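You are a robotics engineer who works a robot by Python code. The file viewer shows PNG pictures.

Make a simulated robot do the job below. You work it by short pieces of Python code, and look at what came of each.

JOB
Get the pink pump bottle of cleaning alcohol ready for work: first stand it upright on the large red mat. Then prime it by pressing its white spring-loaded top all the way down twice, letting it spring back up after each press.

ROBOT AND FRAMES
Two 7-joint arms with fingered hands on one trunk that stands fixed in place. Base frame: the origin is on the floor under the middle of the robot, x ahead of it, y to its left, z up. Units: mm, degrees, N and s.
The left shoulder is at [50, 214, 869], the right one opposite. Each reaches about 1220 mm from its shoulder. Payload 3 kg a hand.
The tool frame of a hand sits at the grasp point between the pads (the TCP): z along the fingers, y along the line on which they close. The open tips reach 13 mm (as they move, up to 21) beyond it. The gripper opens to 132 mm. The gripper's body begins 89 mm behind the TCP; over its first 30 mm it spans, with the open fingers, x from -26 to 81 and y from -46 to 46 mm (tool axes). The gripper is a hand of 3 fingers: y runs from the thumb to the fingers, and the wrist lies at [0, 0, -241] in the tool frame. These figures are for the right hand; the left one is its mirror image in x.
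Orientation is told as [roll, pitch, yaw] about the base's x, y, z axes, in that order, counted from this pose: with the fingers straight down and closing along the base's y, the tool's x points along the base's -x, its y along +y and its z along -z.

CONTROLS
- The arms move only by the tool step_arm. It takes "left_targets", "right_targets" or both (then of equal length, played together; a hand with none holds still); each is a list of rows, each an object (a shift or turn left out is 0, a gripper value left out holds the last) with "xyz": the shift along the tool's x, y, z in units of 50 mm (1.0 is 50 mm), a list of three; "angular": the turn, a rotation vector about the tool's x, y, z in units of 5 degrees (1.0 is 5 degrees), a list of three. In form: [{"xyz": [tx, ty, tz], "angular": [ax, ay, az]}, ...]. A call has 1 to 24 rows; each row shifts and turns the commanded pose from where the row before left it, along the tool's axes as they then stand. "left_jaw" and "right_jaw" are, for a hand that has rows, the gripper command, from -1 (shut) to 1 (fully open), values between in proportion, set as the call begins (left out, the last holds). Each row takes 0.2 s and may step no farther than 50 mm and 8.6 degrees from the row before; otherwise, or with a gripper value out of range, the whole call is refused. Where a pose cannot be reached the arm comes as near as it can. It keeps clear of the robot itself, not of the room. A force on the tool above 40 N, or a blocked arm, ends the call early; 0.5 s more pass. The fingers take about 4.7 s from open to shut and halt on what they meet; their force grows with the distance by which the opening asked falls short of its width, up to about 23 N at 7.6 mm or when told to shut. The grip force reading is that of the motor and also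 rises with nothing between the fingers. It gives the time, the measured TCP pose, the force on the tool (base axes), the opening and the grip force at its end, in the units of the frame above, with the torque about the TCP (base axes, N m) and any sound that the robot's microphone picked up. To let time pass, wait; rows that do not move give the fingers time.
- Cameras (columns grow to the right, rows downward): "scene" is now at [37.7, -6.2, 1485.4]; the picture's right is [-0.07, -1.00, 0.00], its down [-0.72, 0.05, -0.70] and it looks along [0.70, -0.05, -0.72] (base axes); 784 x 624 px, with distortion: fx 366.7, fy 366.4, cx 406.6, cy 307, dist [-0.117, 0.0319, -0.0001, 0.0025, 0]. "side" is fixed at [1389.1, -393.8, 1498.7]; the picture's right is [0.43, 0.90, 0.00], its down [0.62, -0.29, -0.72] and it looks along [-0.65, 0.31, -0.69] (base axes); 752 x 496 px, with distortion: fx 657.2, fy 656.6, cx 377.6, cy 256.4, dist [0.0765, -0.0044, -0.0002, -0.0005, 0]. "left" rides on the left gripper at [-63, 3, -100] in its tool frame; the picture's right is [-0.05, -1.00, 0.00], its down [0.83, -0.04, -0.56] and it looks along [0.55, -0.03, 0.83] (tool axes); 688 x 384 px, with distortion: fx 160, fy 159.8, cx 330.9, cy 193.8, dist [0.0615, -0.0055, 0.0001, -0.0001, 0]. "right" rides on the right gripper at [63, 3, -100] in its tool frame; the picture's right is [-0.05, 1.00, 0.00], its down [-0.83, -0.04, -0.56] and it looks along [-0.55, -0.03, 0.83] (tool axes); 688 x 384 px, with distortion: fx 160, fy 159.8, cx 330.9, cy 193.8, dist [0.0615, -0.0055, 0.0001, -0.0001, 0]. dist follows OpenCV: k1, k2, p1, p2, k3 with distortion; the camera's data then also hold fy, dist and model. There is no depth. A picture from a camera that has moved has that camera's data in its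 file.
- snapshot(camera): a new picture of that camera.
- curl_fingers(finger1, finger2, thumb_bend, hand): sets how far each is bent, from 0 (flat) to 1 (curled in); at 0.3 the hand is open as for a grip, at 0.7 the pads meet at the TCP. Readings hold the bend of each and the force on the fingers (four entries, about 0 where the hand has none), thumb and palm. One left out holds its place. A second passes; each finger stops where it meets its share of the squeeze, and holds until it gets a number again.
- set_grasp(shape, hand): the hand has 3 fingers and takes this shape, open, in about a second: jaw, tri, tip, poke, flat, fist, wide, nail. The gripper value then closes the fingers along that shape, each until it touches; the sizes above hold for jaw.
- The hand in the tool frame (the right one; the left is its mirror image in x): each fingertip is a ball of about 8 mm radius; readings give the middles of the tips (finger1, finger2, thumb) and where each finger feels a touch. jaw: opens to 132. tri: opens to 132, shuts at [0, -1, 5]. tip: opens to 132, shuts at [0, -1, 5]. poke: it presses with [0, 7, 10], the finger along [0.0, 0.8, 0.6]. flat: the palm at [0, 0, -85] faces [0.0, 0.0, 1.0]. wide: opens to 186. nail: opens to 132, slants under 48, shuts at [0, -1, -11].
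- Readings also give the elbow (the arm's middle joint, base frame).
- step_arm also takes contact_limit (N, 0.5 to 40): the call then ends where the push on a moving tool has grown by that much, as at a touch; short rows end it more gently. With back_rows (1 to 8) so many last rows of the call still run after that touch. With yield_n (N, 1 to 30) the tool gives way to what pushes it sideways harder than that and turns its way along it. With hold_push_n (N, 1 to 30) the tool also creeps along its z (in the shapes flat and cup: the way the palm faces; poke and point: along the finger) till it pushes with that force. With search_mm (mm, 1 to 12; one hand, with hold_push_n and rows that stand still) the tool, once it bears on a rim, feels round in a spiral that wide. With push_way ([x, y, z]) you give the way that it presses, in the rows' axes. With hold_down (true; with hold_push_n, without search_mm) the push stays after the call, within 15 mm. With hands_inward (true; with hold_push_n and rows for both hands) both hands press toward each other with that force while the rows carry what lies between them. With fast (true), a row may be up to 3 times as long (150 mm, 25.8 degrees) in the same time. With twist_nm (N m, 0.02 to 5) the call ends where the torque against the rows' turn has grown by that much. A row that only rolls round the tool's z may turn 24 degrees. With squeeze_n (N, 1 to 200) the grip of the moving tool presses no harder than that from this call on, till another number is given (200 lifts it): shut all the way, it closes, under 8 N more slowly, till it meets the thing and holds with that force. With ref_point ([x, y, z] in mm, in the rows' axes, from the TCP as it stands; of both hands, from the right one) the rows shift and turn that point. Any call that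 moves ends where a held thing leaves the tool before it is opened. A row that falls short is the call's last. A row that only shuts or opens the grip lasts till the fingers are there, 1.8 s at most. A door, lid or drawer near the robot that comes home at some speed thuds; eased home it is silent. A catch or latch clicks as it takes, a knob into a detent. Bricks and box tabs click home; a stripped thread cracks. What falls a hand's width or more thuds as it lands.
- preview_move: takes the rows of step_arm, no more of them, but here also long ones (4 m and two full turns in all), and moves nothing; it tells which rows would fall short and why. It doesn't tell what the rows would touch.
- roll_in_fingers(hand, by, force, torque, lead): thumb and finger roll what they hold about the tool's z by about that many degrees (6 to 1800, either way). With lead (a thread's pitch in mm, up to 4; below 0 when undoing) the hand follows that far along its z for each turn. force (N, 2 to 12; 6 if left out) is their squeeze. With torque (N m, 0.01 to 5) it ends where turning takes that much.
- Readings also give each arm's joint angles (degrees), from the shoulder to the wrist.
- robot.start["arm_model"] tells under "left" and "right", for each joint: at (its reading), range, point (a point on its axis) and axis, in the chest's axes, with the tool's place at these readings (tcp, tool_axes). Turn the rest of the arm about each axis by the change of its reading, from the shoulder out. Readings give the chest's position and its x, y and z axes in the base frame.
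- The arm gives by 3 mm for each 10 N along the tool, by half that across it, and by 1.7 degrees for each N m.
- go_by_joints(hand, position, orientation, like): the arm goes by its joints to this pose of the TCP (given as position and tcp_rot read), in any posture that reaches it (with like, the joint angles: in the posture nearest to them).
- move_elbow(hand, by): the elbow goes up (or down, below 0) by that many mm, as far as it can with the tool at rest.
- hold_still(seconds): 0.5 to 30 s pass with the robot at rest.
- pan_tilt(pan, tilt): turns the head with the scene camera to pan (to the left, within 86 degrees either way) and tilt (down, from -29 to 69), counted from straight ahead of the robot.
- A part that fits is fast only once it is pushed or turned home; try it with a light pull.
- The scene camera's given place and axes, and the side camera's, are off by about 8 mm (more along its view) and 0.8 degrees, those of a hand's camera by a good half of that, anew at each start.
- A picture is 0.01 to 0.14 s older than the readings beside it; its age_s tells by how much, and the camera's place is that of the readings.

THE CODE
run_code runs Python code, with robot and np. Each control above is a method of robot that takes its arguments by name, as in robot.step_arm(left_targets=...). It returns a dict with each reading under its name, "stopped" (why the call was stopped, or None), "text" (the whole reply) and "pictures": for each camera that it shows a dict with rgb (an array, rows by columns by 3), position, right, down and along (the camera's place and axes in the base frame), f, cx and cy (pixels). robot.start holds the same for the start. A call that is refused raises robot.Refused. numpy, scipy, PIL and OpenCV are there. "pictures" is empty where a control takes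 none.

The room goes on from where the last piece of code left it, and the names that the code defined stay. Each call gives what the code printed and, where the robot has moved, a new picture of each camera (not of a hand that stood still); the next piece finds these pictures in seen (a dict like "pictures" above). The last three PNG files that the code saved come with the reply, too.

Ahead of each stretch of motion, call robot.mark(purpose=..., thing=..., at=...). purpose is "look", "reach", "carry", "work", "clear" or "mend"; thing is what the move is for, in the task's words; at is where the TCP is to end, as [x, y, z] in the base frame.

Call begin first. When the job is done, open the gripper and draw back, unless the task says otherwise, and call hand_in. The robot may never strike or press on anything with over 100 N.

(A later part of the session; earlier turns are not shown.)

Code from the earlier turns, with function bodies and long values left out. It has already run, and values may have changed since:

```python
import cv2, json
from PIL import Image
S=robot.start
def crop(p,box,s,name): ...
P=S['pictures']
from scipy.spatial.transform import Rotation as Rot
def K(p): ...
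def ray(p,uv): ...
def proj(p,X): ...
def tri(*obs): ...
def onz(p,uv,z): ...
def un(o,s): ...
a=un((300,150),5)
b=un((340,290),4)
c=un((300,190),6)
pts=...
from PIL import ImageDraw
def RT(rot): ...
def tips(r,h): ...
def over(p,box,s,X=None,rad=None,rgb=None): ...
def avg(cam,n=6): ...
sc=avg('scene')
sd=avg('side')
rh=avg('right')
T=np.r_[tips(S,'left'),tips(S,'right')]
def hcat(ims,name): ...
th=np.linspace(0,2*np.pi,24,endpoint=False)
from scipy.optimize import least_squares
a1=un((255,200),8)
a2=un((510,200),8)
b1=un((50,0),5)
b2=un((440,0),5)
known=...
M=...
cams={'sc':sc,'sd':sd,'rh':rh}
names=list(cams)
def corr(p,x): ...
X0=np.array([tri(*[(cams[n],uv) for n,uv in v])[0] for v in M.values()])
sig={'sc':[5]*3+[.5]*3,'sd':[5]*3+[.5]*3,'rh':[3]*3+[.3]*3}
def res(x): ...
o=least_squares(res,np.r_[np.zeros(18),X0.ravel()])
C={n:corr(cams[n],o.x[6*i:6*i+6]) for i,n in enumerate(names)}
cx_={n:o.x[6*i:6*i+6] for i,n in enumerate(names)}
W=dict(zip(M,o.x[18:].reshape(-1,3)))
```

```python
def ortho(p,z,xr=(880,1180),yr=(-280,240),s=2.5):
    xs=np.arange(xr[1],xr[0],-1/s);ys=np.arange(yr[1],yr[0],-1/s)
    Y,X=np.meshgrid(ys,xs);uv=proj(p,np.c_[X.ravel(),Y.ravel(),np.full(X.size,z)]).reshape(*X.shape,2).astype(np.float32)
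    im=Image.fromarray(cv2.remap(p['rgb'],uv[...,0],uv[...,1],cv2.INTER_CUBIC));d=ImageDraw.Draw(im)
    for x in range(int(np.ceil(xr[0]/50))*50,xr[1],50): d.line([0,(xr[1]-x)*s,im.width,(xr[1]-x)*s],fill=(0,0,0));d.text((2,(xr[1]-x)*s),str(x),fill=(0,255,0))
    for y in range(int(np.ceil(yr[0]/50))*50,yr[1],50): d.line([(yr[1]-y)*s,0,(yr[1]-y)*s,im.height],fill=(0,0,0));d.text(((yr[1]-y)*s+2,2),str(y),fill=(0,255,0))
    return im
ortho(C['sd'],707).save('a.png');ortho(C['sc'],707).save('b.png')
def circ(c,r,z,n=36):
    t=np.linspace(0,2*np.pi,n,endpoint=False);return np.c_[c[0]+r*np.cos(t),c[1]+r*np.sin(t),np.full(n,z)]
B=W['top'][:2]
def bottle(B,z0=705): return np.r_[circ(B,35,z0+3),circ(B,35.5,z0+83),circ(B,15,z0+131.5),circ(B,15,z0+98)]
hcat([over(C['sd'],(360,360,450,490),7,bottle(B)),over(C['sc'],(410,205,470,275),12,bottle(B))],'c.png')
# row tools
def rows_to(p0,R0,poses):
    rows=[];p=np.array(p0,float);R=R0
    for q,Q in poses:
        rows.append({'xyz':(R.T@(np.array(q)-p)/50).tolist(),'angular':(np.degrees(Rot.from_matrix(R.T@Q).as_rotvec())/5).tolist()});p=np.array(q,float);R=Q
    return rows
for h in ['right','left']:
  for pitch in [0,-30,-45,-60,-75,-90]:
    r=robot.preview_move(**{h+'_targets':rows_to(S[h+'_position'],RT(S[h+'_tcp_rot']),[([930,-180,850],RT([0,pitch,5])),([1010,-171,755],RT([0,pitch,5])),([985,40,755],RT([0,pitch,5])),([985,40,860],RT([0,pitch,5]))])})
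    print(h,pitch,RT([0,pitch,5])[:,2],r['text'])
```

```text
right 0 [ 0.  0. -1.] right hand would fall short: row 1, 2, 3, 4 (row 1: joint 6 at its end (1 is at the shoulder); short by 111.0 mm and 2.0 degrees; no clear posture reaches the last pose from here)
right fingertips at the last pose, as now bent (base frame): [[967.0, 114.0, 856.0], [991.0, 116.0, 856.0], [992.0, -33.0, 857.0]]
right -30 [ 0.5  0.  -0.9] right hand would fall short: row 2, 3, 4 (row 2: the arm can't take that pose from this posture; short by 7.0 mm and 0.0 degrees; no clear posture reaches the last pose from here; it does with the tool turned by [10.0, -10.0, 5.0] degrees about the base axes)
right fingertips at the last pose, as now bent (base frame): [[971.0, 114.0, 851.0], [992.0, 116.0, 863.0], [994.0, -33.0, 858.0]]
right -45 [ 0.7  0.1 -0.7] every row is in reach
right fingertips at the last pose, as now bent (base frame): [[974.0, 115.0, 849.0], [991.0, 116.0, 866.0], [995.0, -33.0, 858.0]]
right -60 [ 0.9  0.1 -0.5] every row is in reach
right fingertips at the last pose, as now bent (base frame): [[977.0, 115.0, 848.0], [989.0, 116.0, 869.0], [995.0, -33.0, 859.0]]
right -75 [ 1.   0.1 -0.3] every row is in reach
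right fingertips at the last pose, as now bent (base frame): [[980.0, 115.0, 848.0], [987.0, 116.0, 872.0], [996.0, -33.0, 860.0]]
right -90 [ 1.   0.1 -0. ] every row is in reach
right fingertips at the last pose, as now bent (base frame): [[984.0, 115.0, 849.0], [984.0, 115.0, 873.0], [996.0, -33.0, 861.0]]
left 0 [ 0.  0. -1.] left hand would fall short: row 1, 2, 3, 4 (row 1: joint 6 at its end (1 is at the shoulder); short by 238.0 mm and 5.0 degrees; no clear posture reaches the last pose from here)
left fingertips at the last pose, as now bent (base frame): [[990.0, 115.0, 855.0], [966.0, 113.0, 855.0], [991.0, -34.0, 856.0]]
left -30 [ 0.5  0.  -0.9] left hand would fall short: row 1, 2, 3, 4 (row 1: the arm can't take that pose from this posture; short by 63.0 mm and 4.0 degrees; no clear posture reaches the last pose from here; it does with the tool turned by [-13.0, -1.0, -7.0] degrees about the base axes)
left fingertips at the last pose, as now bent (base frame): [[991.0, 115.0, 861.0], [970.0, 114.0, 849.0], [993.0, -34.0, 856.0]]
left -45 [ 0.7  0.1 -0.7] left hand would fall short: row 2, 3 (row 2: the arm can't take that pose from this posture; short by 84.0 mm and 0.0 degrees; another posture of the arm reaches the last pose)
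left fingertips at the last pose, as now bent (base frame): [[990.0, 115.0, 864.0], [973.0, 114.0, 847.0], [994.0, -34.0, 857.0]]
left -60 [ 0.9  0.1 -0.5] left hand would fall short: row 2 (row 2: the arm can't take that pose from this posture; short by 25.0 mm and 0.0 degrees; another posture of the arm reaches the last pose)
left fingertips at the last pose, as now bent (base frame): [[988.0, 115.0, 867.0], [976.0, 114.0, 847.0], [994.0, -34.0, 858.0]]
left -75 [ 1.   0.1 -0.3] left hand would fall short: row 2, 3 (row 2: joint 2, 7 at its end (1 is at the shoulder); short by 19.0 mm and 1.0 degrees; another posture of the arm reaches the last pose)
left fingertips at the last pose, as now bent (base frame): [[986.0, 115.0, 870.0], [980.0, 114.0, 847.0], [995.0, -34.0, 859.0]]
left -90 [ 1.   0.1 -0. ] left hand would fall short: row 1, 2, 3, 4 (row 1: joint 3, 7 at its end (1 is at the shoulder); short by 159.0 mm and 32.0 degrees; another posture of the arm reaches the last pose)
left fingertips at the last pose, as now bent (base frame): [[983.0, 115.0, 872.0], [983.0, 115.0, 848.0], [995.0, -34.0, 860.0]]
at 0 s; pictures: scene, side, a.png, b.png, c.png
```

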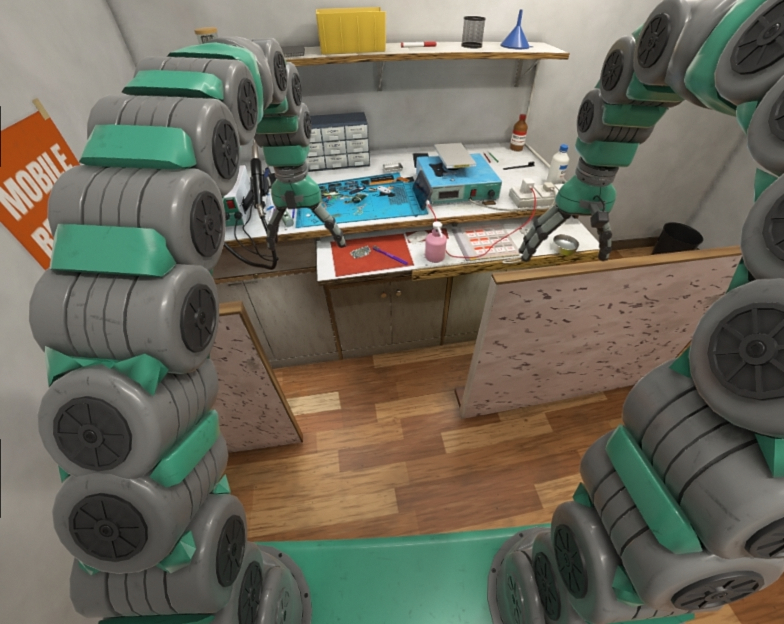

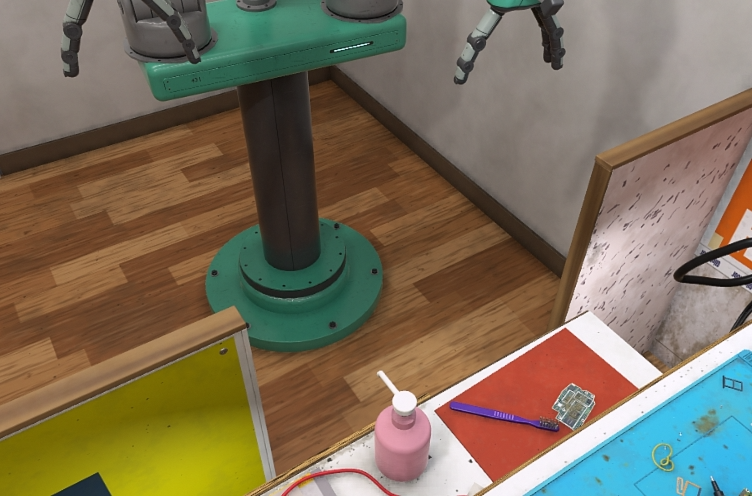

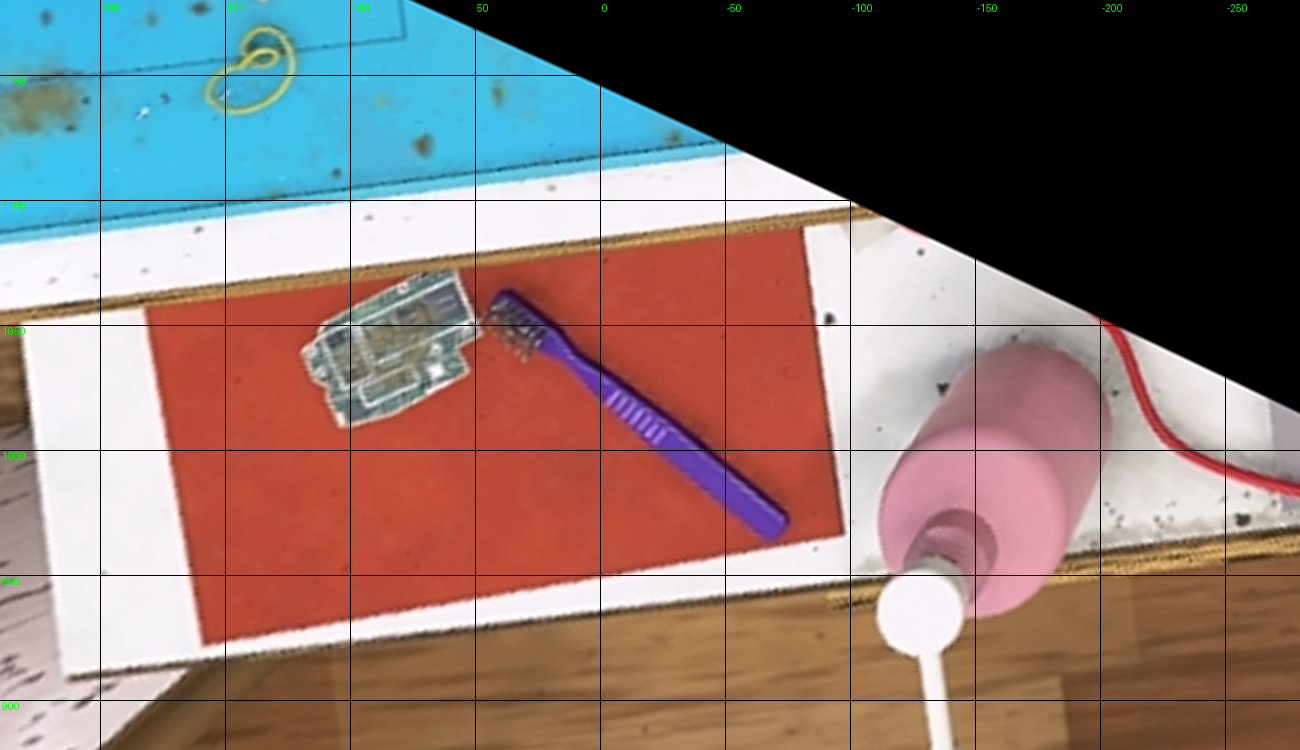

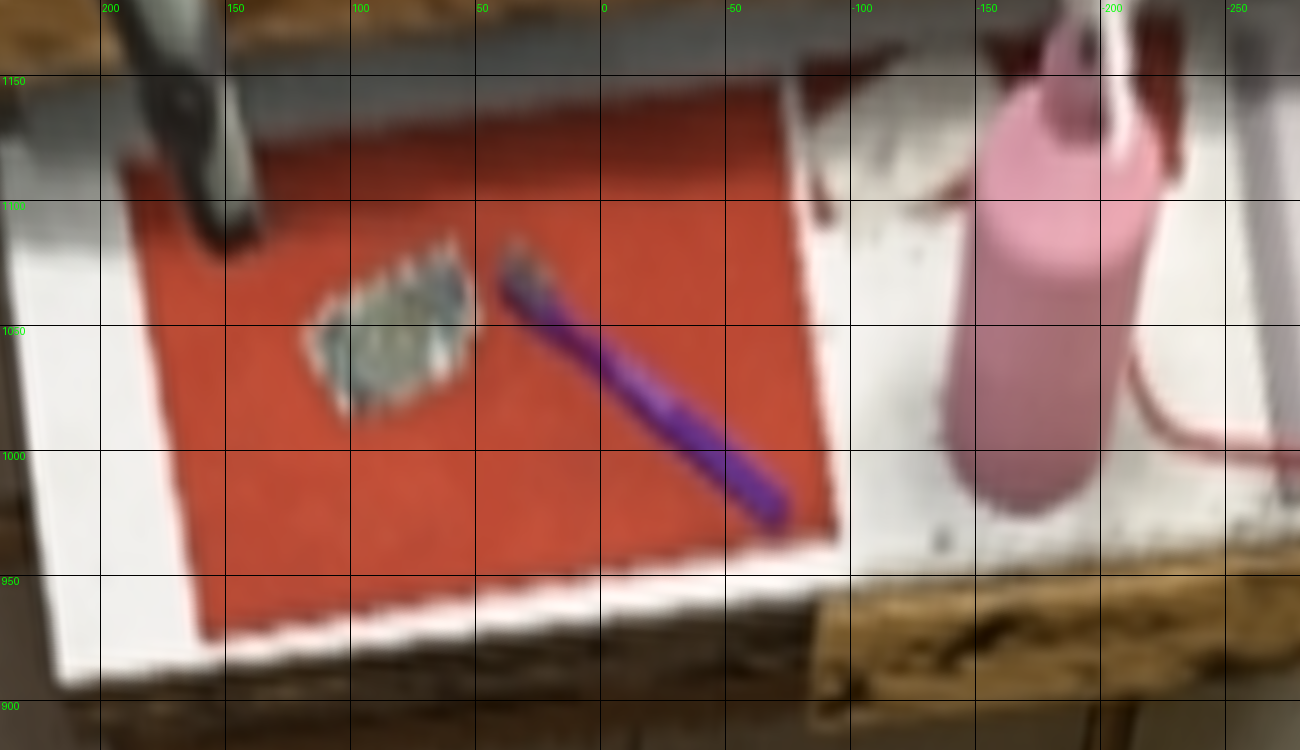

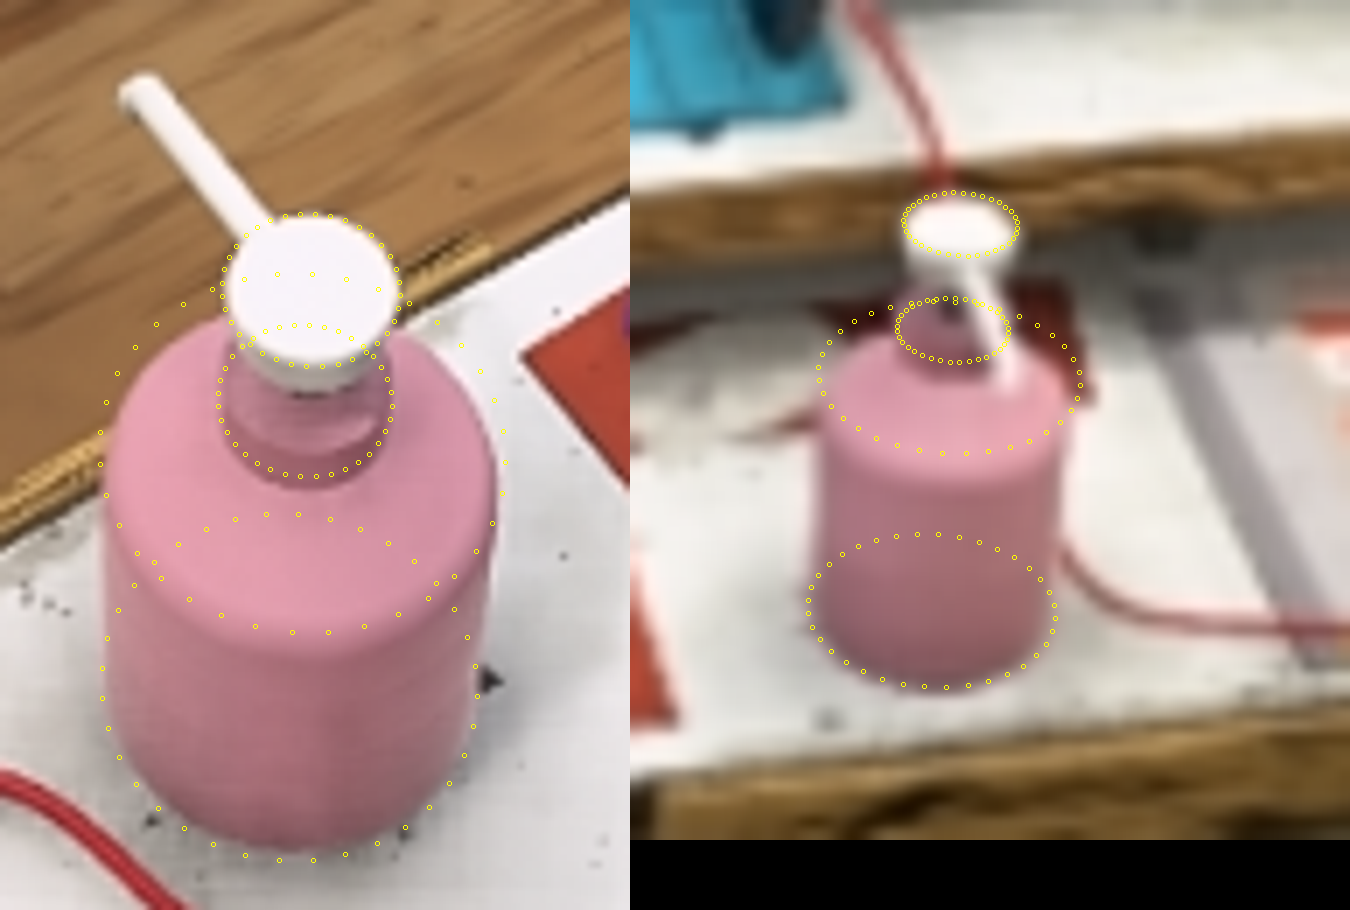

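```python
from scipy.spatial.transform import Slerp
from math import comb
def bez(Pts,t):
    n=len(Pts)-1;return sum(comb(n,i)*(1-t)**(n-i)*t**i*np.array(p,float) for i,p in enumerate(Pts))
def ease(u): return 0.5*u+0.5*(3*u*u-2*u**3)
def curve(Pts,R0,R1,n,rs=(0,1)):
    tt=np.linspace(0,1,400);Q=np.array([bez(Pts,t) for t in tt]);L=np.r_[0,np.cumsum(np.linalg.norm(np.diff(Q,axis=0),axis=1))]
    sl=Slerp([0,1],Rot.from_matrix([R0,R1]));out=[]
    for i in range(1,n+1):
        s=ease(i/n);t=np.interp(s*L[-1],L,tt)
        out.append((bez(Pts,t),sl(np.clip((s-rs[0])/(rs[1]-rs[0]),0,1)).as_matrix()))
    return out
def show(r):
    print({k:v for k,v in r.items() if (k.startswith('right') or not k.startswith('left')) and k not in('text','pictures','chest position','chest axes')})
Rg=RT([0,-68,0]);G=np.array([1007,-171,756.]);PG=G-95*Rg[:,2]
p0=np.array(S['right_position']);R0=RT(S['right_tcp_rot'])
path=curve([p0,p0+[110,110,-40],PG-130*Rg[:,2]+[0,0,25],PG],R0,Rg,17,(0,.92))
rows=rows_to(p0,R0,path)
print(np.array([p for p,_ in path]));print(max(np.linalg.norm(r['xyz']) for r in rows),max(np.linalg.norm(r['angular']) for r in rows)*5)
Rp=RT([0,-68,22])
r=robot.preview_move(right_targets=rows_to(p0,R0,path+[(G,Rg),(G+[0,0,45],Rg),([986,33,800],Rp),([986,33,757],Rp),([960,23,860],RT([0,-55,22])),([989,27,865],RT([0,-55,22])),([989,27,825],RT([0,-55,22]))]))
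print({k:v for k,v in r.items() if k!='pictures'})
```

```text
[[ 549.1 -318.4 1075.2]
 [ 564.8 -304.3 1067.6]
 [ 583.7 -288.9 1057. ]
 [ 605.1 -272.9 1043.2]
 [ 628.7 -257.3 1026.5]
 [ 653.9 -242.4 1007.1]
 [ 680.3 -228.6  985.7]
 [ 707.4 -216.2  962.7]
 [ 734.9 -205.2  939. ]
 [ 762.3 -195.9  915. ]
 [ 789.4 -188.2  891.4]
 [ 815.6 -182.1  869. ]
 [ 840.7 -177.4  848.2]
 [ 864.2 -174.2  829.7]
 [ 885.5 -172.2  813.9]
 [ 903.9 -171.2  801.1]
 [ 918.9 -171.   791.6]]
0.7587504464053719 5.447015038307433
{'stopped': None, 'text': 'every row is in reach\nright fingertips at the last pose, as now bent (base frame): [[959.0, 96.0, 814.0], [971.0, 101.0, 833.0], [1020.0, -40.0, 824.0]]', 'every row is in reach': '', 'right fingertips at the last pose, as now bent (base frame)': [[959.0, 96.0, 814.0], [971.0, 101.0, 833.0], [1020.0, -40.0, 824.0]]}
at 0 s; pictures: scene, side
```

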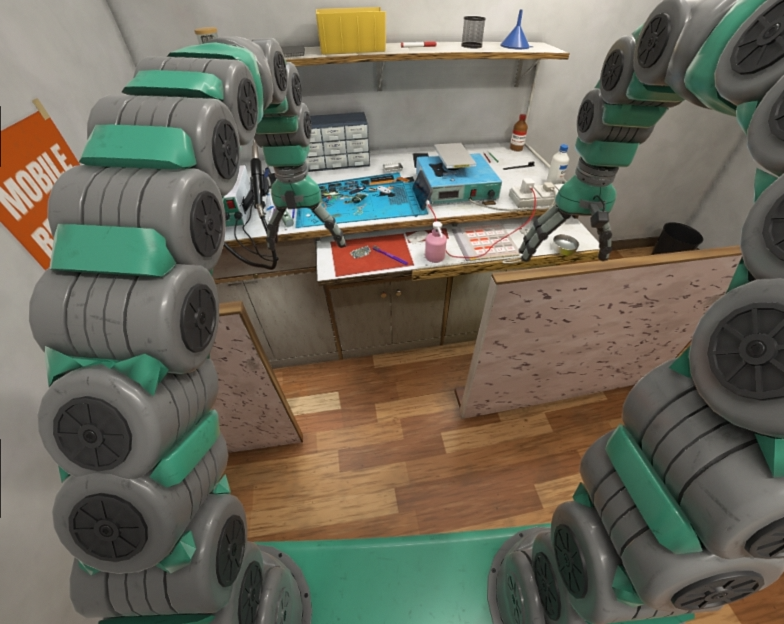

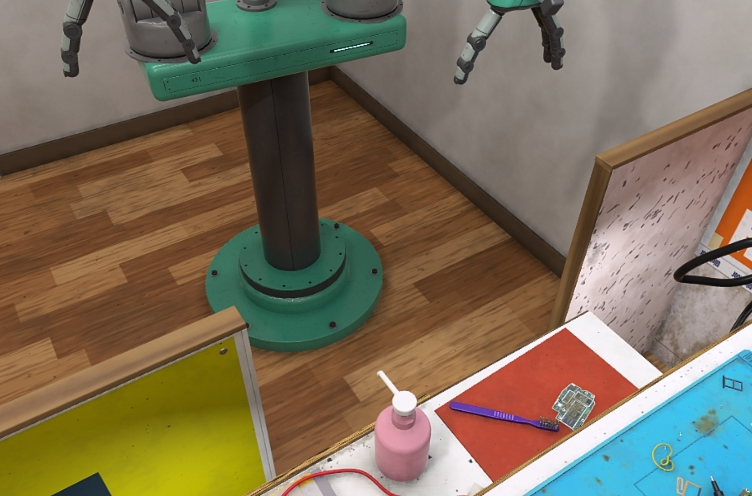

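```python
cmd=[p0,R0]
def go(poses,**kw):
    r=robot.step_arm(right_targets=rows_to(cmd[0],cmd[1],poses),**kw)
    if r['stopped']: cmd[:]=[np.array(r['right_position']),RT(r['right_tcp_rot'])]
    else: cmd[:]=[np.array(poses[-1][0],float),poses[-1][1]]
    show(r);return r
robot.mark(purpose='reach',thing='pink pump bottle',at=G.tolist())
r=go(path,right_jaw=0.62)
```

```text
{'stopped': None, 'time': 3.9, 'right_position': [918.7, -168.5, 792.8], 'right_tcp_rot': [0.3, -68.0, -0.5], 'right_contact_force': [-0.4, 0.6, -0.2], 'right_wrist_torque': [-0.03, 0.0, 0.0], 'right_width': 107.2, 'right_grasp_force': 0.0, 'right_shape': 'jaw', 'right_bend': [0.38, 0.38, 0.38], 'right_finger forces': [0.0, 0.0, 0.0, 0.1, 0.1, 0.1], 'right_fingertips': [[12.6, 61.4, 6.0], [-12.3, 60.9, 6.6], [-0.2, -62.3, 3.7]], 'right_joint angles': [12.9, 20.5, -19.1, 22.1, 20.5, -13.0, -81.5], 'right_elbow': [513.5, -146.9, 1107.2], "right joints allow a turn about the tool's z of": [280.0, -90.0], 'head pan, tilt': [-4.1, 45.8]}
at 4 s; pictures: scene, right, side
```

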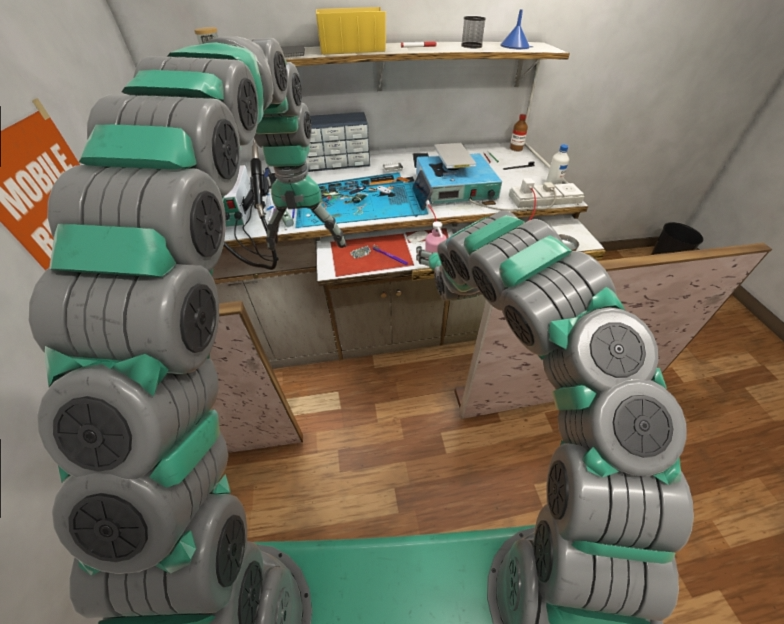

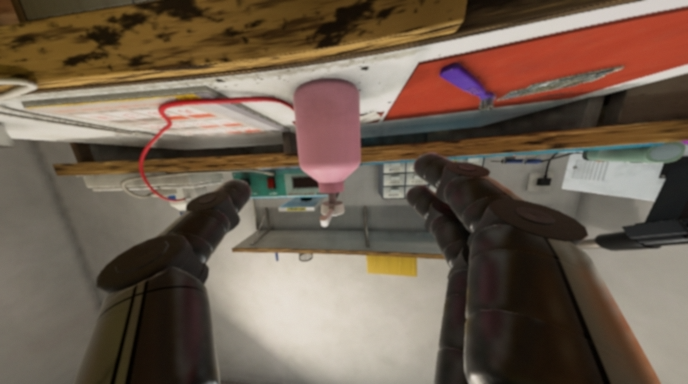

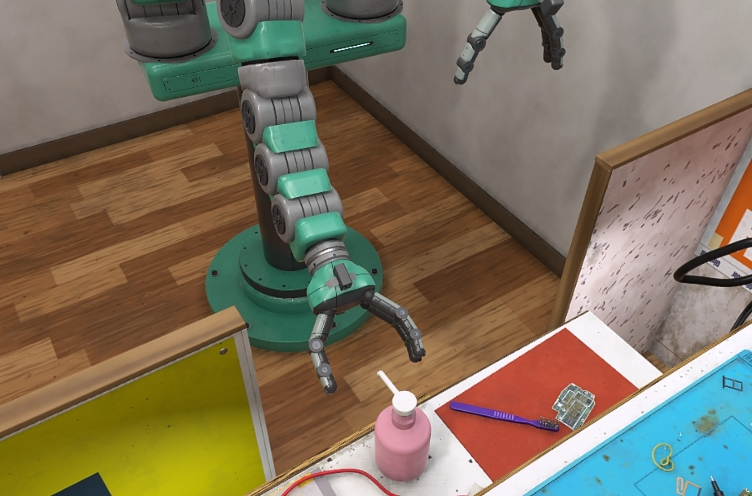

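```python
rh1=avg('right');sd1=avg('side');r1=r
def SD(p): return corr(p,cx_['sd'])
def bottle(B,z0=705): return np.r_[circ(B,34,z0+3),circ(B,34.5,z0+72),circ(B,15,z0+131.5,16),circ(B,14,z0+105,16)]
over(rh1,(260,60,420,240),6,np.r_[bottle(B),[W['matFR'],W['nozzle']]]).rotate(180).save('a.png')
over(SD(sd1),(290,240,450,490),5,tips(r,'right'),8).save('b.png')
over(rh1,(180,40,500,260),4,tips(r,'right'),8).rotate(180).save('c.png')
print(rh1['position'])
```

```text
[ 804.5 -166.   772.3]
at 4 s; pictures: a.png, b.png, c.png
```

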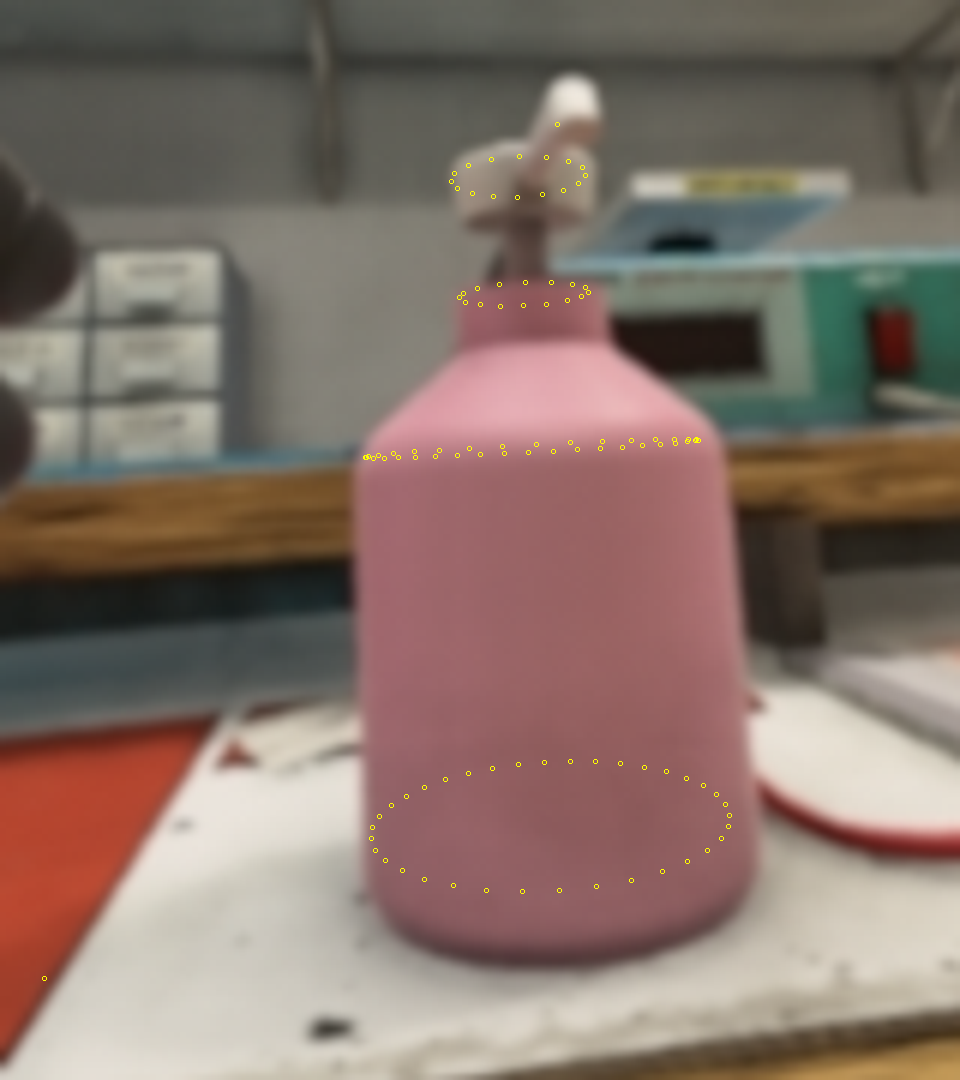

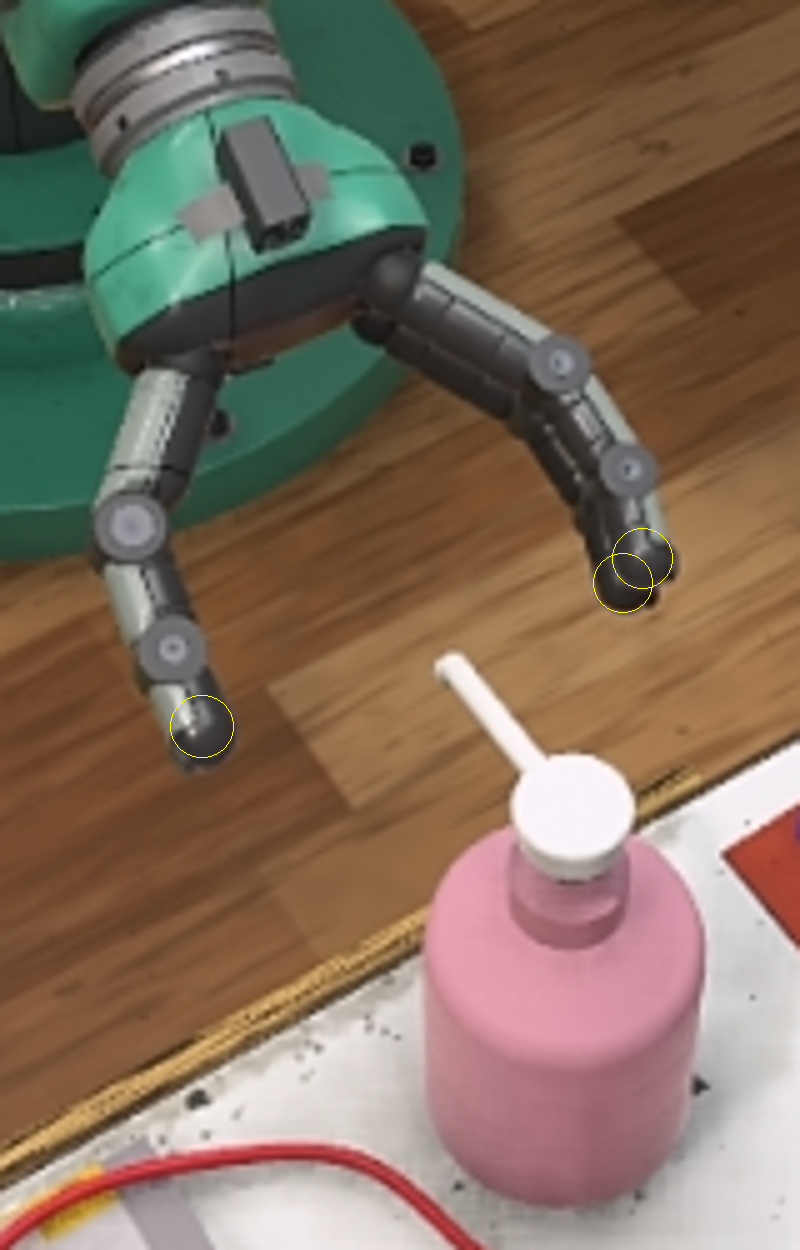

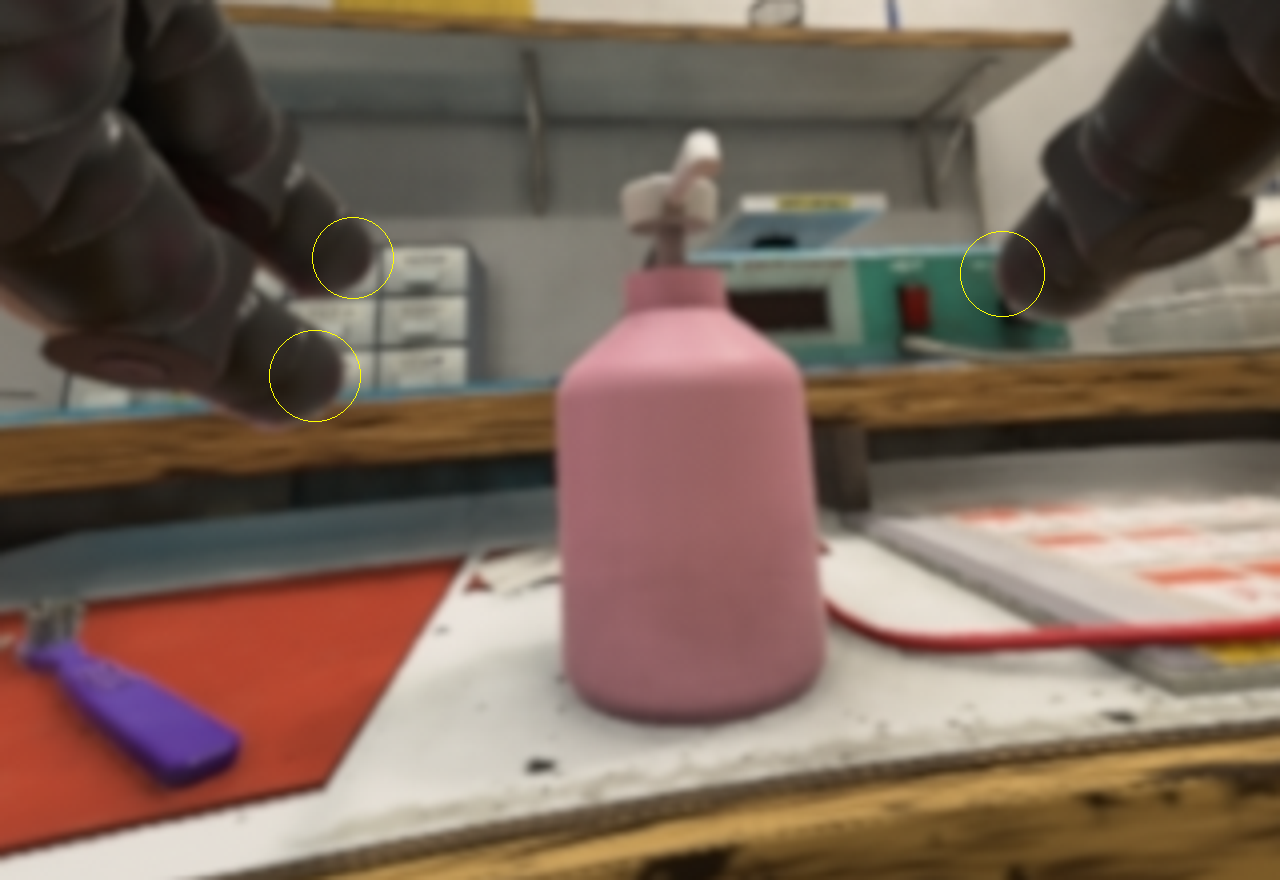

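```python
def unr(box,s):
    Wd=(box[2]-box[0])*s;H=(box[3]-box[1])*s;f=un(box[:2],s);return lambda u,v:f(Wd-1-u,H-1-v)
h1=unr((260,60,420,240),6);h2=unr((180,40,500,260),4);s1=un((290,240),5)
def corrc(p,x):
    A=np.c_[p['right'],p['down'],p['along']];return corr(p,np.r_[A@x[:3],A@x[3:]])
T1=tips(r1,'right')
known2=known+[('sd',T1[2],s1(203,730)),('sd',T1[1],s1(642,558)),('sd',T1[0],s1(623,584)),('rh1',T1[0],h2(297,378)),('rh1',T1[1],h2(332,256)),('rh1',T1[2],h2(1040,273))]
M2={k:list(v) for k,v in M.items()}
M2['top'].append(('rh1',h1(524,163)));M2['nozzle'].append(('rh1',h1(574,92)));M2['matFR'].append(('rh1',h2(326,785)));M2['brushend'].append(('rh1',h2(203,755)));M2['brushhead'].append(('rh1',h2(35,655)))
M2['speck']=[('sd',s1(197,1098)),('rh1',h1(331,1028)),('sc',un((410,205),14)(232,838))]
M2['speck2']=[('sd',b(522,684)),('rh1',h1(181,825))]
views={'sc':(sc,0),'sd':(sd,1),'rh':(rh,2),'rh1':(rh1,2)}
sg=np.array([[5,5,10,.5,.5,.5],[5,5,10,.5,.5,.5],[3,3,7,.3,.3,.3]])
def fit(known,M,flat=('matFR','matFL','speck','speck2')):
    X0=np.array([tri(*[(views[n][0],uv) for n,uv in v])[0] for v in M.values()]);ks=list(M)
    def res(x):
        E=x[:18].reshape(3,6);C={n:corrc(p,E[i]) for n,(p,i) in views.items()};X=x[18:].reshape(-1,3);r=list((E/sg).ravel())
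        for n,Y,uv in known: r+=list((proj(C[n],Y)[0]-uv)/1.0)
        for Y,v in zip(X,M.values()):
            for n,uv in v: r+=list((proj(C[n],Y)[0]-uv)/(.8 if n.startswith('rh') else .5))
        for k in flat[1:]: r.append((X[ks.index(k),2]-X[ks.index(flat[0]),2])/1.)
        return np.array(r)
    o=least_squares(res,np.r_[np.zeros(18),X0.ravel()],loss='soft_l1');print(o.cost,np.abs(o.fun).max())
    return o.x[:18].reshape(3,6),dict(zip(M,o.x[18:].reshape(-1,3)))
E,W=fit(known2,M2);print(E,W)
B=W['top'][:2];z0=W['speck'][2]
def bottle(B,z0): return np.r_[circ(B,34,z0+3),circ(B,35,z0+74),circ(B,15,z0+W['top'][2]-W['speck'][2],16),circ(B,14.5,z0+107,16),circ(B,15,z0+122,16)]
over(corrc(rh1,E[2]),(260,60,420,240),6,np.r_[bottle(B,z0),[W['matFR'],W['nozzle']]]).rotate(180).save('a.png')
ortho(corrc(sd,E[1]),W['matFR'][2]+1).save('b.png')
```

```text
237.74549487776935 169.2134871614894
[[-2.3  8.8 -6.4 -0.4  0.2 -0.6]
 [ 2.4  0.4  1.7 -0.4  0.4  0. ]
 [ 2.3 -0.2  9.7  0.3 -0.3 -0. ]] {'top': array([1008.8, -170.9,  836.4]), 'nozzle': array([ 955.5, -177.2,  830.3]), 'matFR': array([964.7, -96.2, 703.4]), 'matFL': array([920.3, 161.1, 704.1]), 'shelfFL': array([905.8, 217.4, 702.4]), 'brushend': array([968. , -72.1, 709. ]), 'brushhead': array([1061.2,   40.6,  706.4]), 'pcb': array([1041.2,   82.7,  708.2]), 'speck': array([1005.8, -149.2,  682. ]), 'speck2': array([1049.7,  -90.2,  703. ])}
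at 4 s; pictures: a.png, b.png
```

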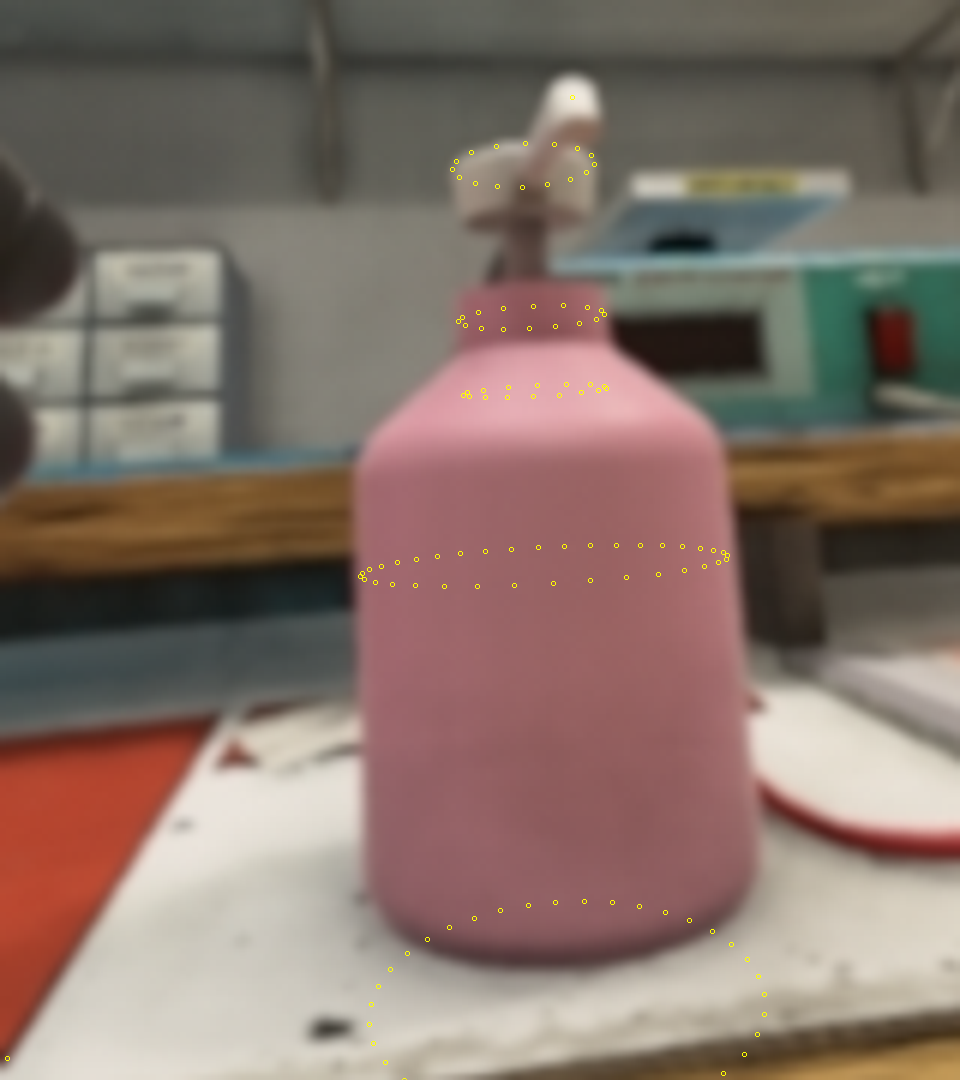

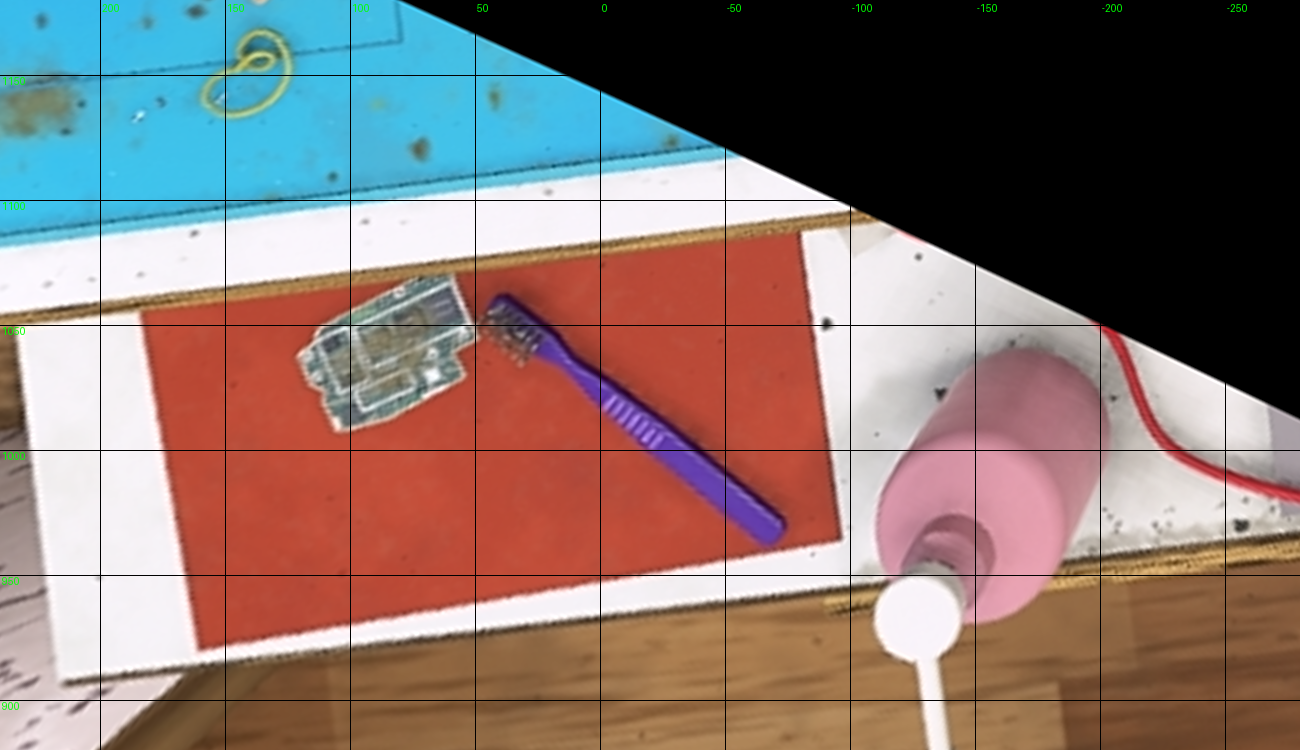

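```python
M2['speck']=M2['speck'][1:]
E,W=fit(known2,M2);print(E,W)
B=W['top'][:2];z0=W['speck'][2]
assert np.linalg.norm(B-[1009,-171])<3 and abs(z0-703)<3
def now():
    r=robot.snapshot(camera='right');return r
def sync():
    r=now();cmd[:]=[np.array(r['right_position']),RT(r['right_tcp_rot'])];print('at',r['right_position'],r['right_tcp_rot'])
sync()
G=np.array([B[0]-1,B[1],754.])
robot.mark(purpose='reach',thing='pink pump bottle',at=G.tolist())
r=go(curve([cmd[0],G],cmd[1],Rg,7))
if not r['stopped'] and np.linalg.norm(np.array(r['right_position'])-G)<4:
    r=go([(G,Rg)],right_jaw=-1,squeeze_n=16)
```

```text
18.725347764735137 2.252406526068569
[[-1.7  6.4 -6.3 -0.5  0.1 -0.5]
 [ 2.  -0.1  1.3 -0.4  0.5  0. ]
 [ 2.4 -0.2  9.9  0.3 -0.2  0. ]] {'top': array([1008.4, -170.9,  835.9]), 'nozzle': array([ 954.9, -177.2,  829.8]), 'matFR': array([964.5, -96.3, 703.4]), 'matFL': array([920.3, 161. , 704. ]), 'shelfFL': array([905.7, 217.6, 701.9]), 'brushend': array([967.9, -72.2, 708.9]), 'brushhead': array([1061.1,   40.7,  705.8]), 'pcb': array([1041. ,   83. ,  707.4]), 'speck': array([ 964.3, -137.6,  703.2]), 'speck2': array([1049.7,  -90.3,  702.9])}
Traceback (most recent call last):
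  File "code10", line 10, in <module>
    sync()
    ~~~~^^
  File "code10", line 9, in sync
    r=now();cmd[:]=[np.array(r['right_position']),RT(r['right_tcp_rot'])];print('at',r['right_position'],r['right_tcp_rot'])
                             ~^^^^^^^^^^^^^^^^^^
KeyError: 'right_position'
at 4 s; pictures: none, as the robot has not moved
```

```python
def camA(p): return np.c_[p['right'],p['down'],p['along']]
Act=R0.T@camA(P['right']);pct=R0.T@(P['right']['position']-p0)
def pose_of(p):
    R=Rot.from_matrix(camA(p)@Act.T).as_matrix();return p['position']-R@pct,R
def sync():
    cmd[:]=pose_of(now()['pictures']['right']);print('at',cmd[0],Rot.from_matrix(cmd[1]@np.diag([-1,1,-1])).as_euler('xyz',degrees=True))
print(pct);sync()
G=np.array([B[0]-1,B[1],754.])
robot.mark(purpose='reach',thing='pink pump bottle',at=G.tolist())
r=go(curve([cmd[0],G],cmd[1],Rg,7))
if not r['stopped'] and np.linalg.norm(np.array(r['right_position'])-G)<4:
    r=go([(G,Rg)],right_jaw=-1,squeeze_n=16)
```

```text
[  61.7    2.8 -100.5]
at [ 920.8 -169.5  791.4] [  0.3 -67.8  -0.6]
{'stopped': None, 'time': 5.8, 'right_position': [1006.1, -168.5, 755.9], 'right_tcp_rot': [0.1, -68.3, 0.0], 'right_contact_force': [0.9, -0.3, 1.0], 'right_wrist_torque': [0.0, -0.01, -0.02], 'right_width': 107.2, 'right_grasp_force': 0.2, 'right_shape': 'jaw', 'right_bend': [0.38, 0.38, 0.38], 'right_finger forces': [0.0, 0.0, 0.0, 0.0, 0.1, 0.1], 'right_fingertips': [[12.6, 61.4, 6.0], [-12.3, 60.9, 6.6], [-0.2, -62.3, 3.7]], 'right_joint angles': [12.2, 26.1, -12.8, 14.9, 21.7, -9.2, -99.8], 'right_elbow': [566.8, -189.6, 1037.6], "right joints allow a turn about the tool's z of": [360.0, -80.0], 'head pan, tilt': [-4.1, 45.8]}
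{'stopped': None, 'time': 8.7, 'right_position': [1004.1, -170.1, 755.2], 'right_tcp_rot': [0.2, -68.2, 0.0], 'right_contact_force': [0.5, 0.4, 0.2], 'right_mean force': [-0.04, 0.05, 0.14], 'right_wrist_torque': [0.0, 0.0, -0.03], 'right_width': 62.2, 'right_grasp_force': 15.7, 'right_shape': 'jaw', 'right_bend': [0.52, 0.53, 0.5], 'right_finger forces': [7.4, 7.6, 0.0, 0.0, 14.6, 0.0], 'right_fingertips': [[12.0, 36.7, 4.6], [-12.5, 37.5, 5.0], [0.0, -43.2, 4.0]], 'right_touch': [[12.4, 31.7, 5.1], [-11.5, 30.9, 5.2], [-0.1, -36.8, 3.8]], 'right_joint angles': [12.3, 26.1, -12.9, 14.9, 21.6, -9.2, -99.8], 'right_elbow': [566.1, -189.8, 1039.8], "right joints allow a turn about the tool's z of": [360.0, -80.0], 'head pan, tilt': [-4.1, 45.8]}
at 9 s; pictures: scene, right, side
```

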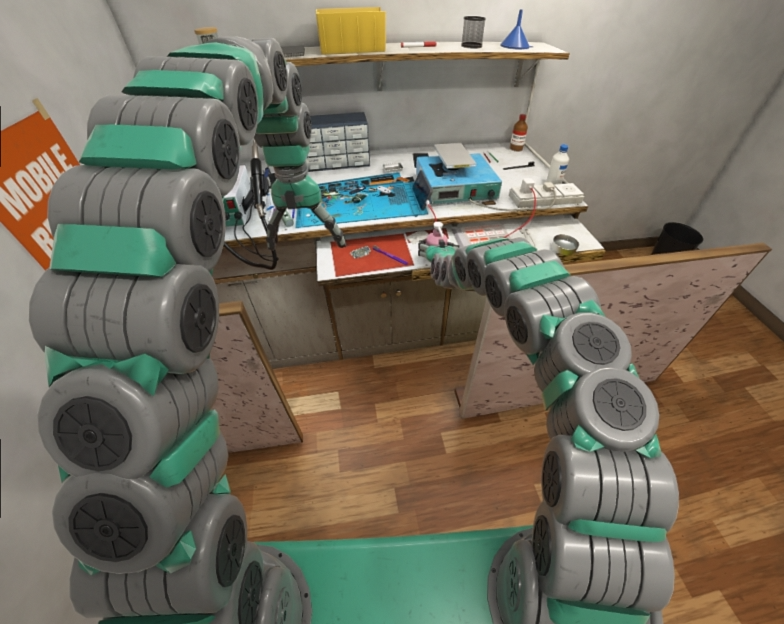

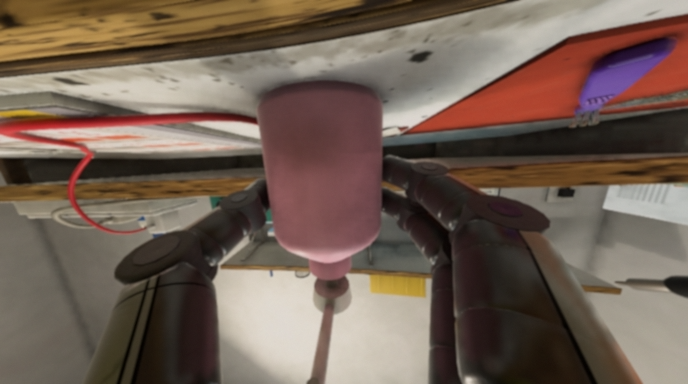

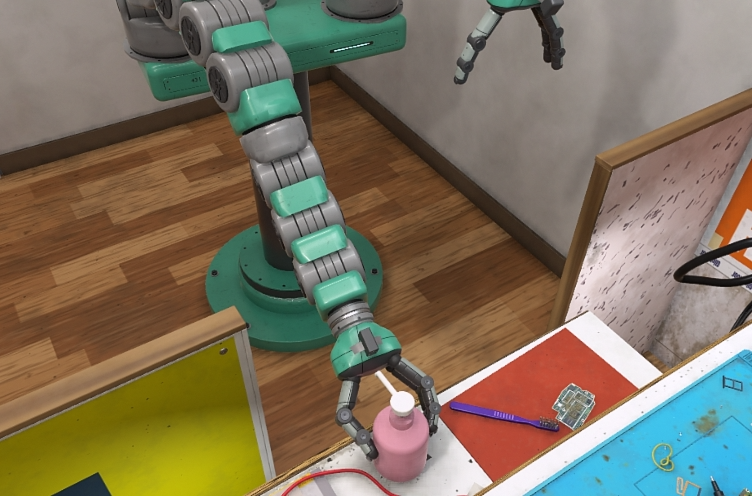

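```python
rh2=avg('right');sd2=avg('side');r2=r;sync()
def headfit(p,guess,zt):
    q=corrc(p,E[1]);im=ortho(q,zt,(int(guess[0])-70,int(guess[0])+40),(int(guess[1])-50,int(guess[1])+50),6);return im
hcat([over(corrc(sd1,E[1]),(330,340,460,490),6,bottle(B,z0)),over(corrc(sd2,E[1]),(330,340,460,490),6,bottle(B,z0))],'a.png')
over(corrc(rh2,E[2]),(220,60,440,384),3,bottle(B,z0)).rotate(180).save('b.png')
Bt=np.array([987,36.]);Rz=Rot.from_euler('z',22,degrees=True).as_matrix()
pg,Rg1=cmd[0].copy(),cmd[1].copy()
off=np.r_[B,z0]+[0,-1,0]-pg
Rp=Rz@Rg1;PL=np.r_[Bt,z0+1]-Rz@off
print(off,PL)
path=curve([pg,pg+[-4,0,62],PL+[0,0,62],PL+[0,0,10]],Rg1,Rp,16,(.1,.9))
print(np.array([p for p,_ in path]))
print(robot.preview_move(right_targets=rows_to(pg,Rg1,path+[(PL,Rp)]))['text'])
```

```text
at [1005.3 -169.5  752.7] [  0.  -68.1   0.1]
[  3.1  -2.4 -49.6] [983.2  37.1 753.7]
[[1004.6 -168.   761.5]
 [1003.4 -162.4  771.2]
 [1002.  -152.2  780.1]
 [1000.3 -138.8  787.2]
 [ 998.5 -123.1  792.8]
 [ 996.7 -105.9  796.8]
 [ 994.9  -87.7  799.5]
 [ 993.   -68.9  800.9]
 [ 991.2  -50.1  801. ]
 [ 989.5  -31.7  799.8]
 [ 987.8  -14.2  797.4]
 [ 986.4    2.1  793.5]
 [ 985.1   16.3  788.2]
 [ 984.    27.8  781.1]
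 [ 983.4   35.   772.3]
 [ 983.2   37.1  763.7]]
every row is in reach
right fingertips at the last pose, as now bent (base frame): [[969.0, 71.0, 743.0], [977.0, 74.0, 765.0], [1003.0, -2.0, 755.0]]
at 9 s; pictures: scene, side, a.png, b.png
```

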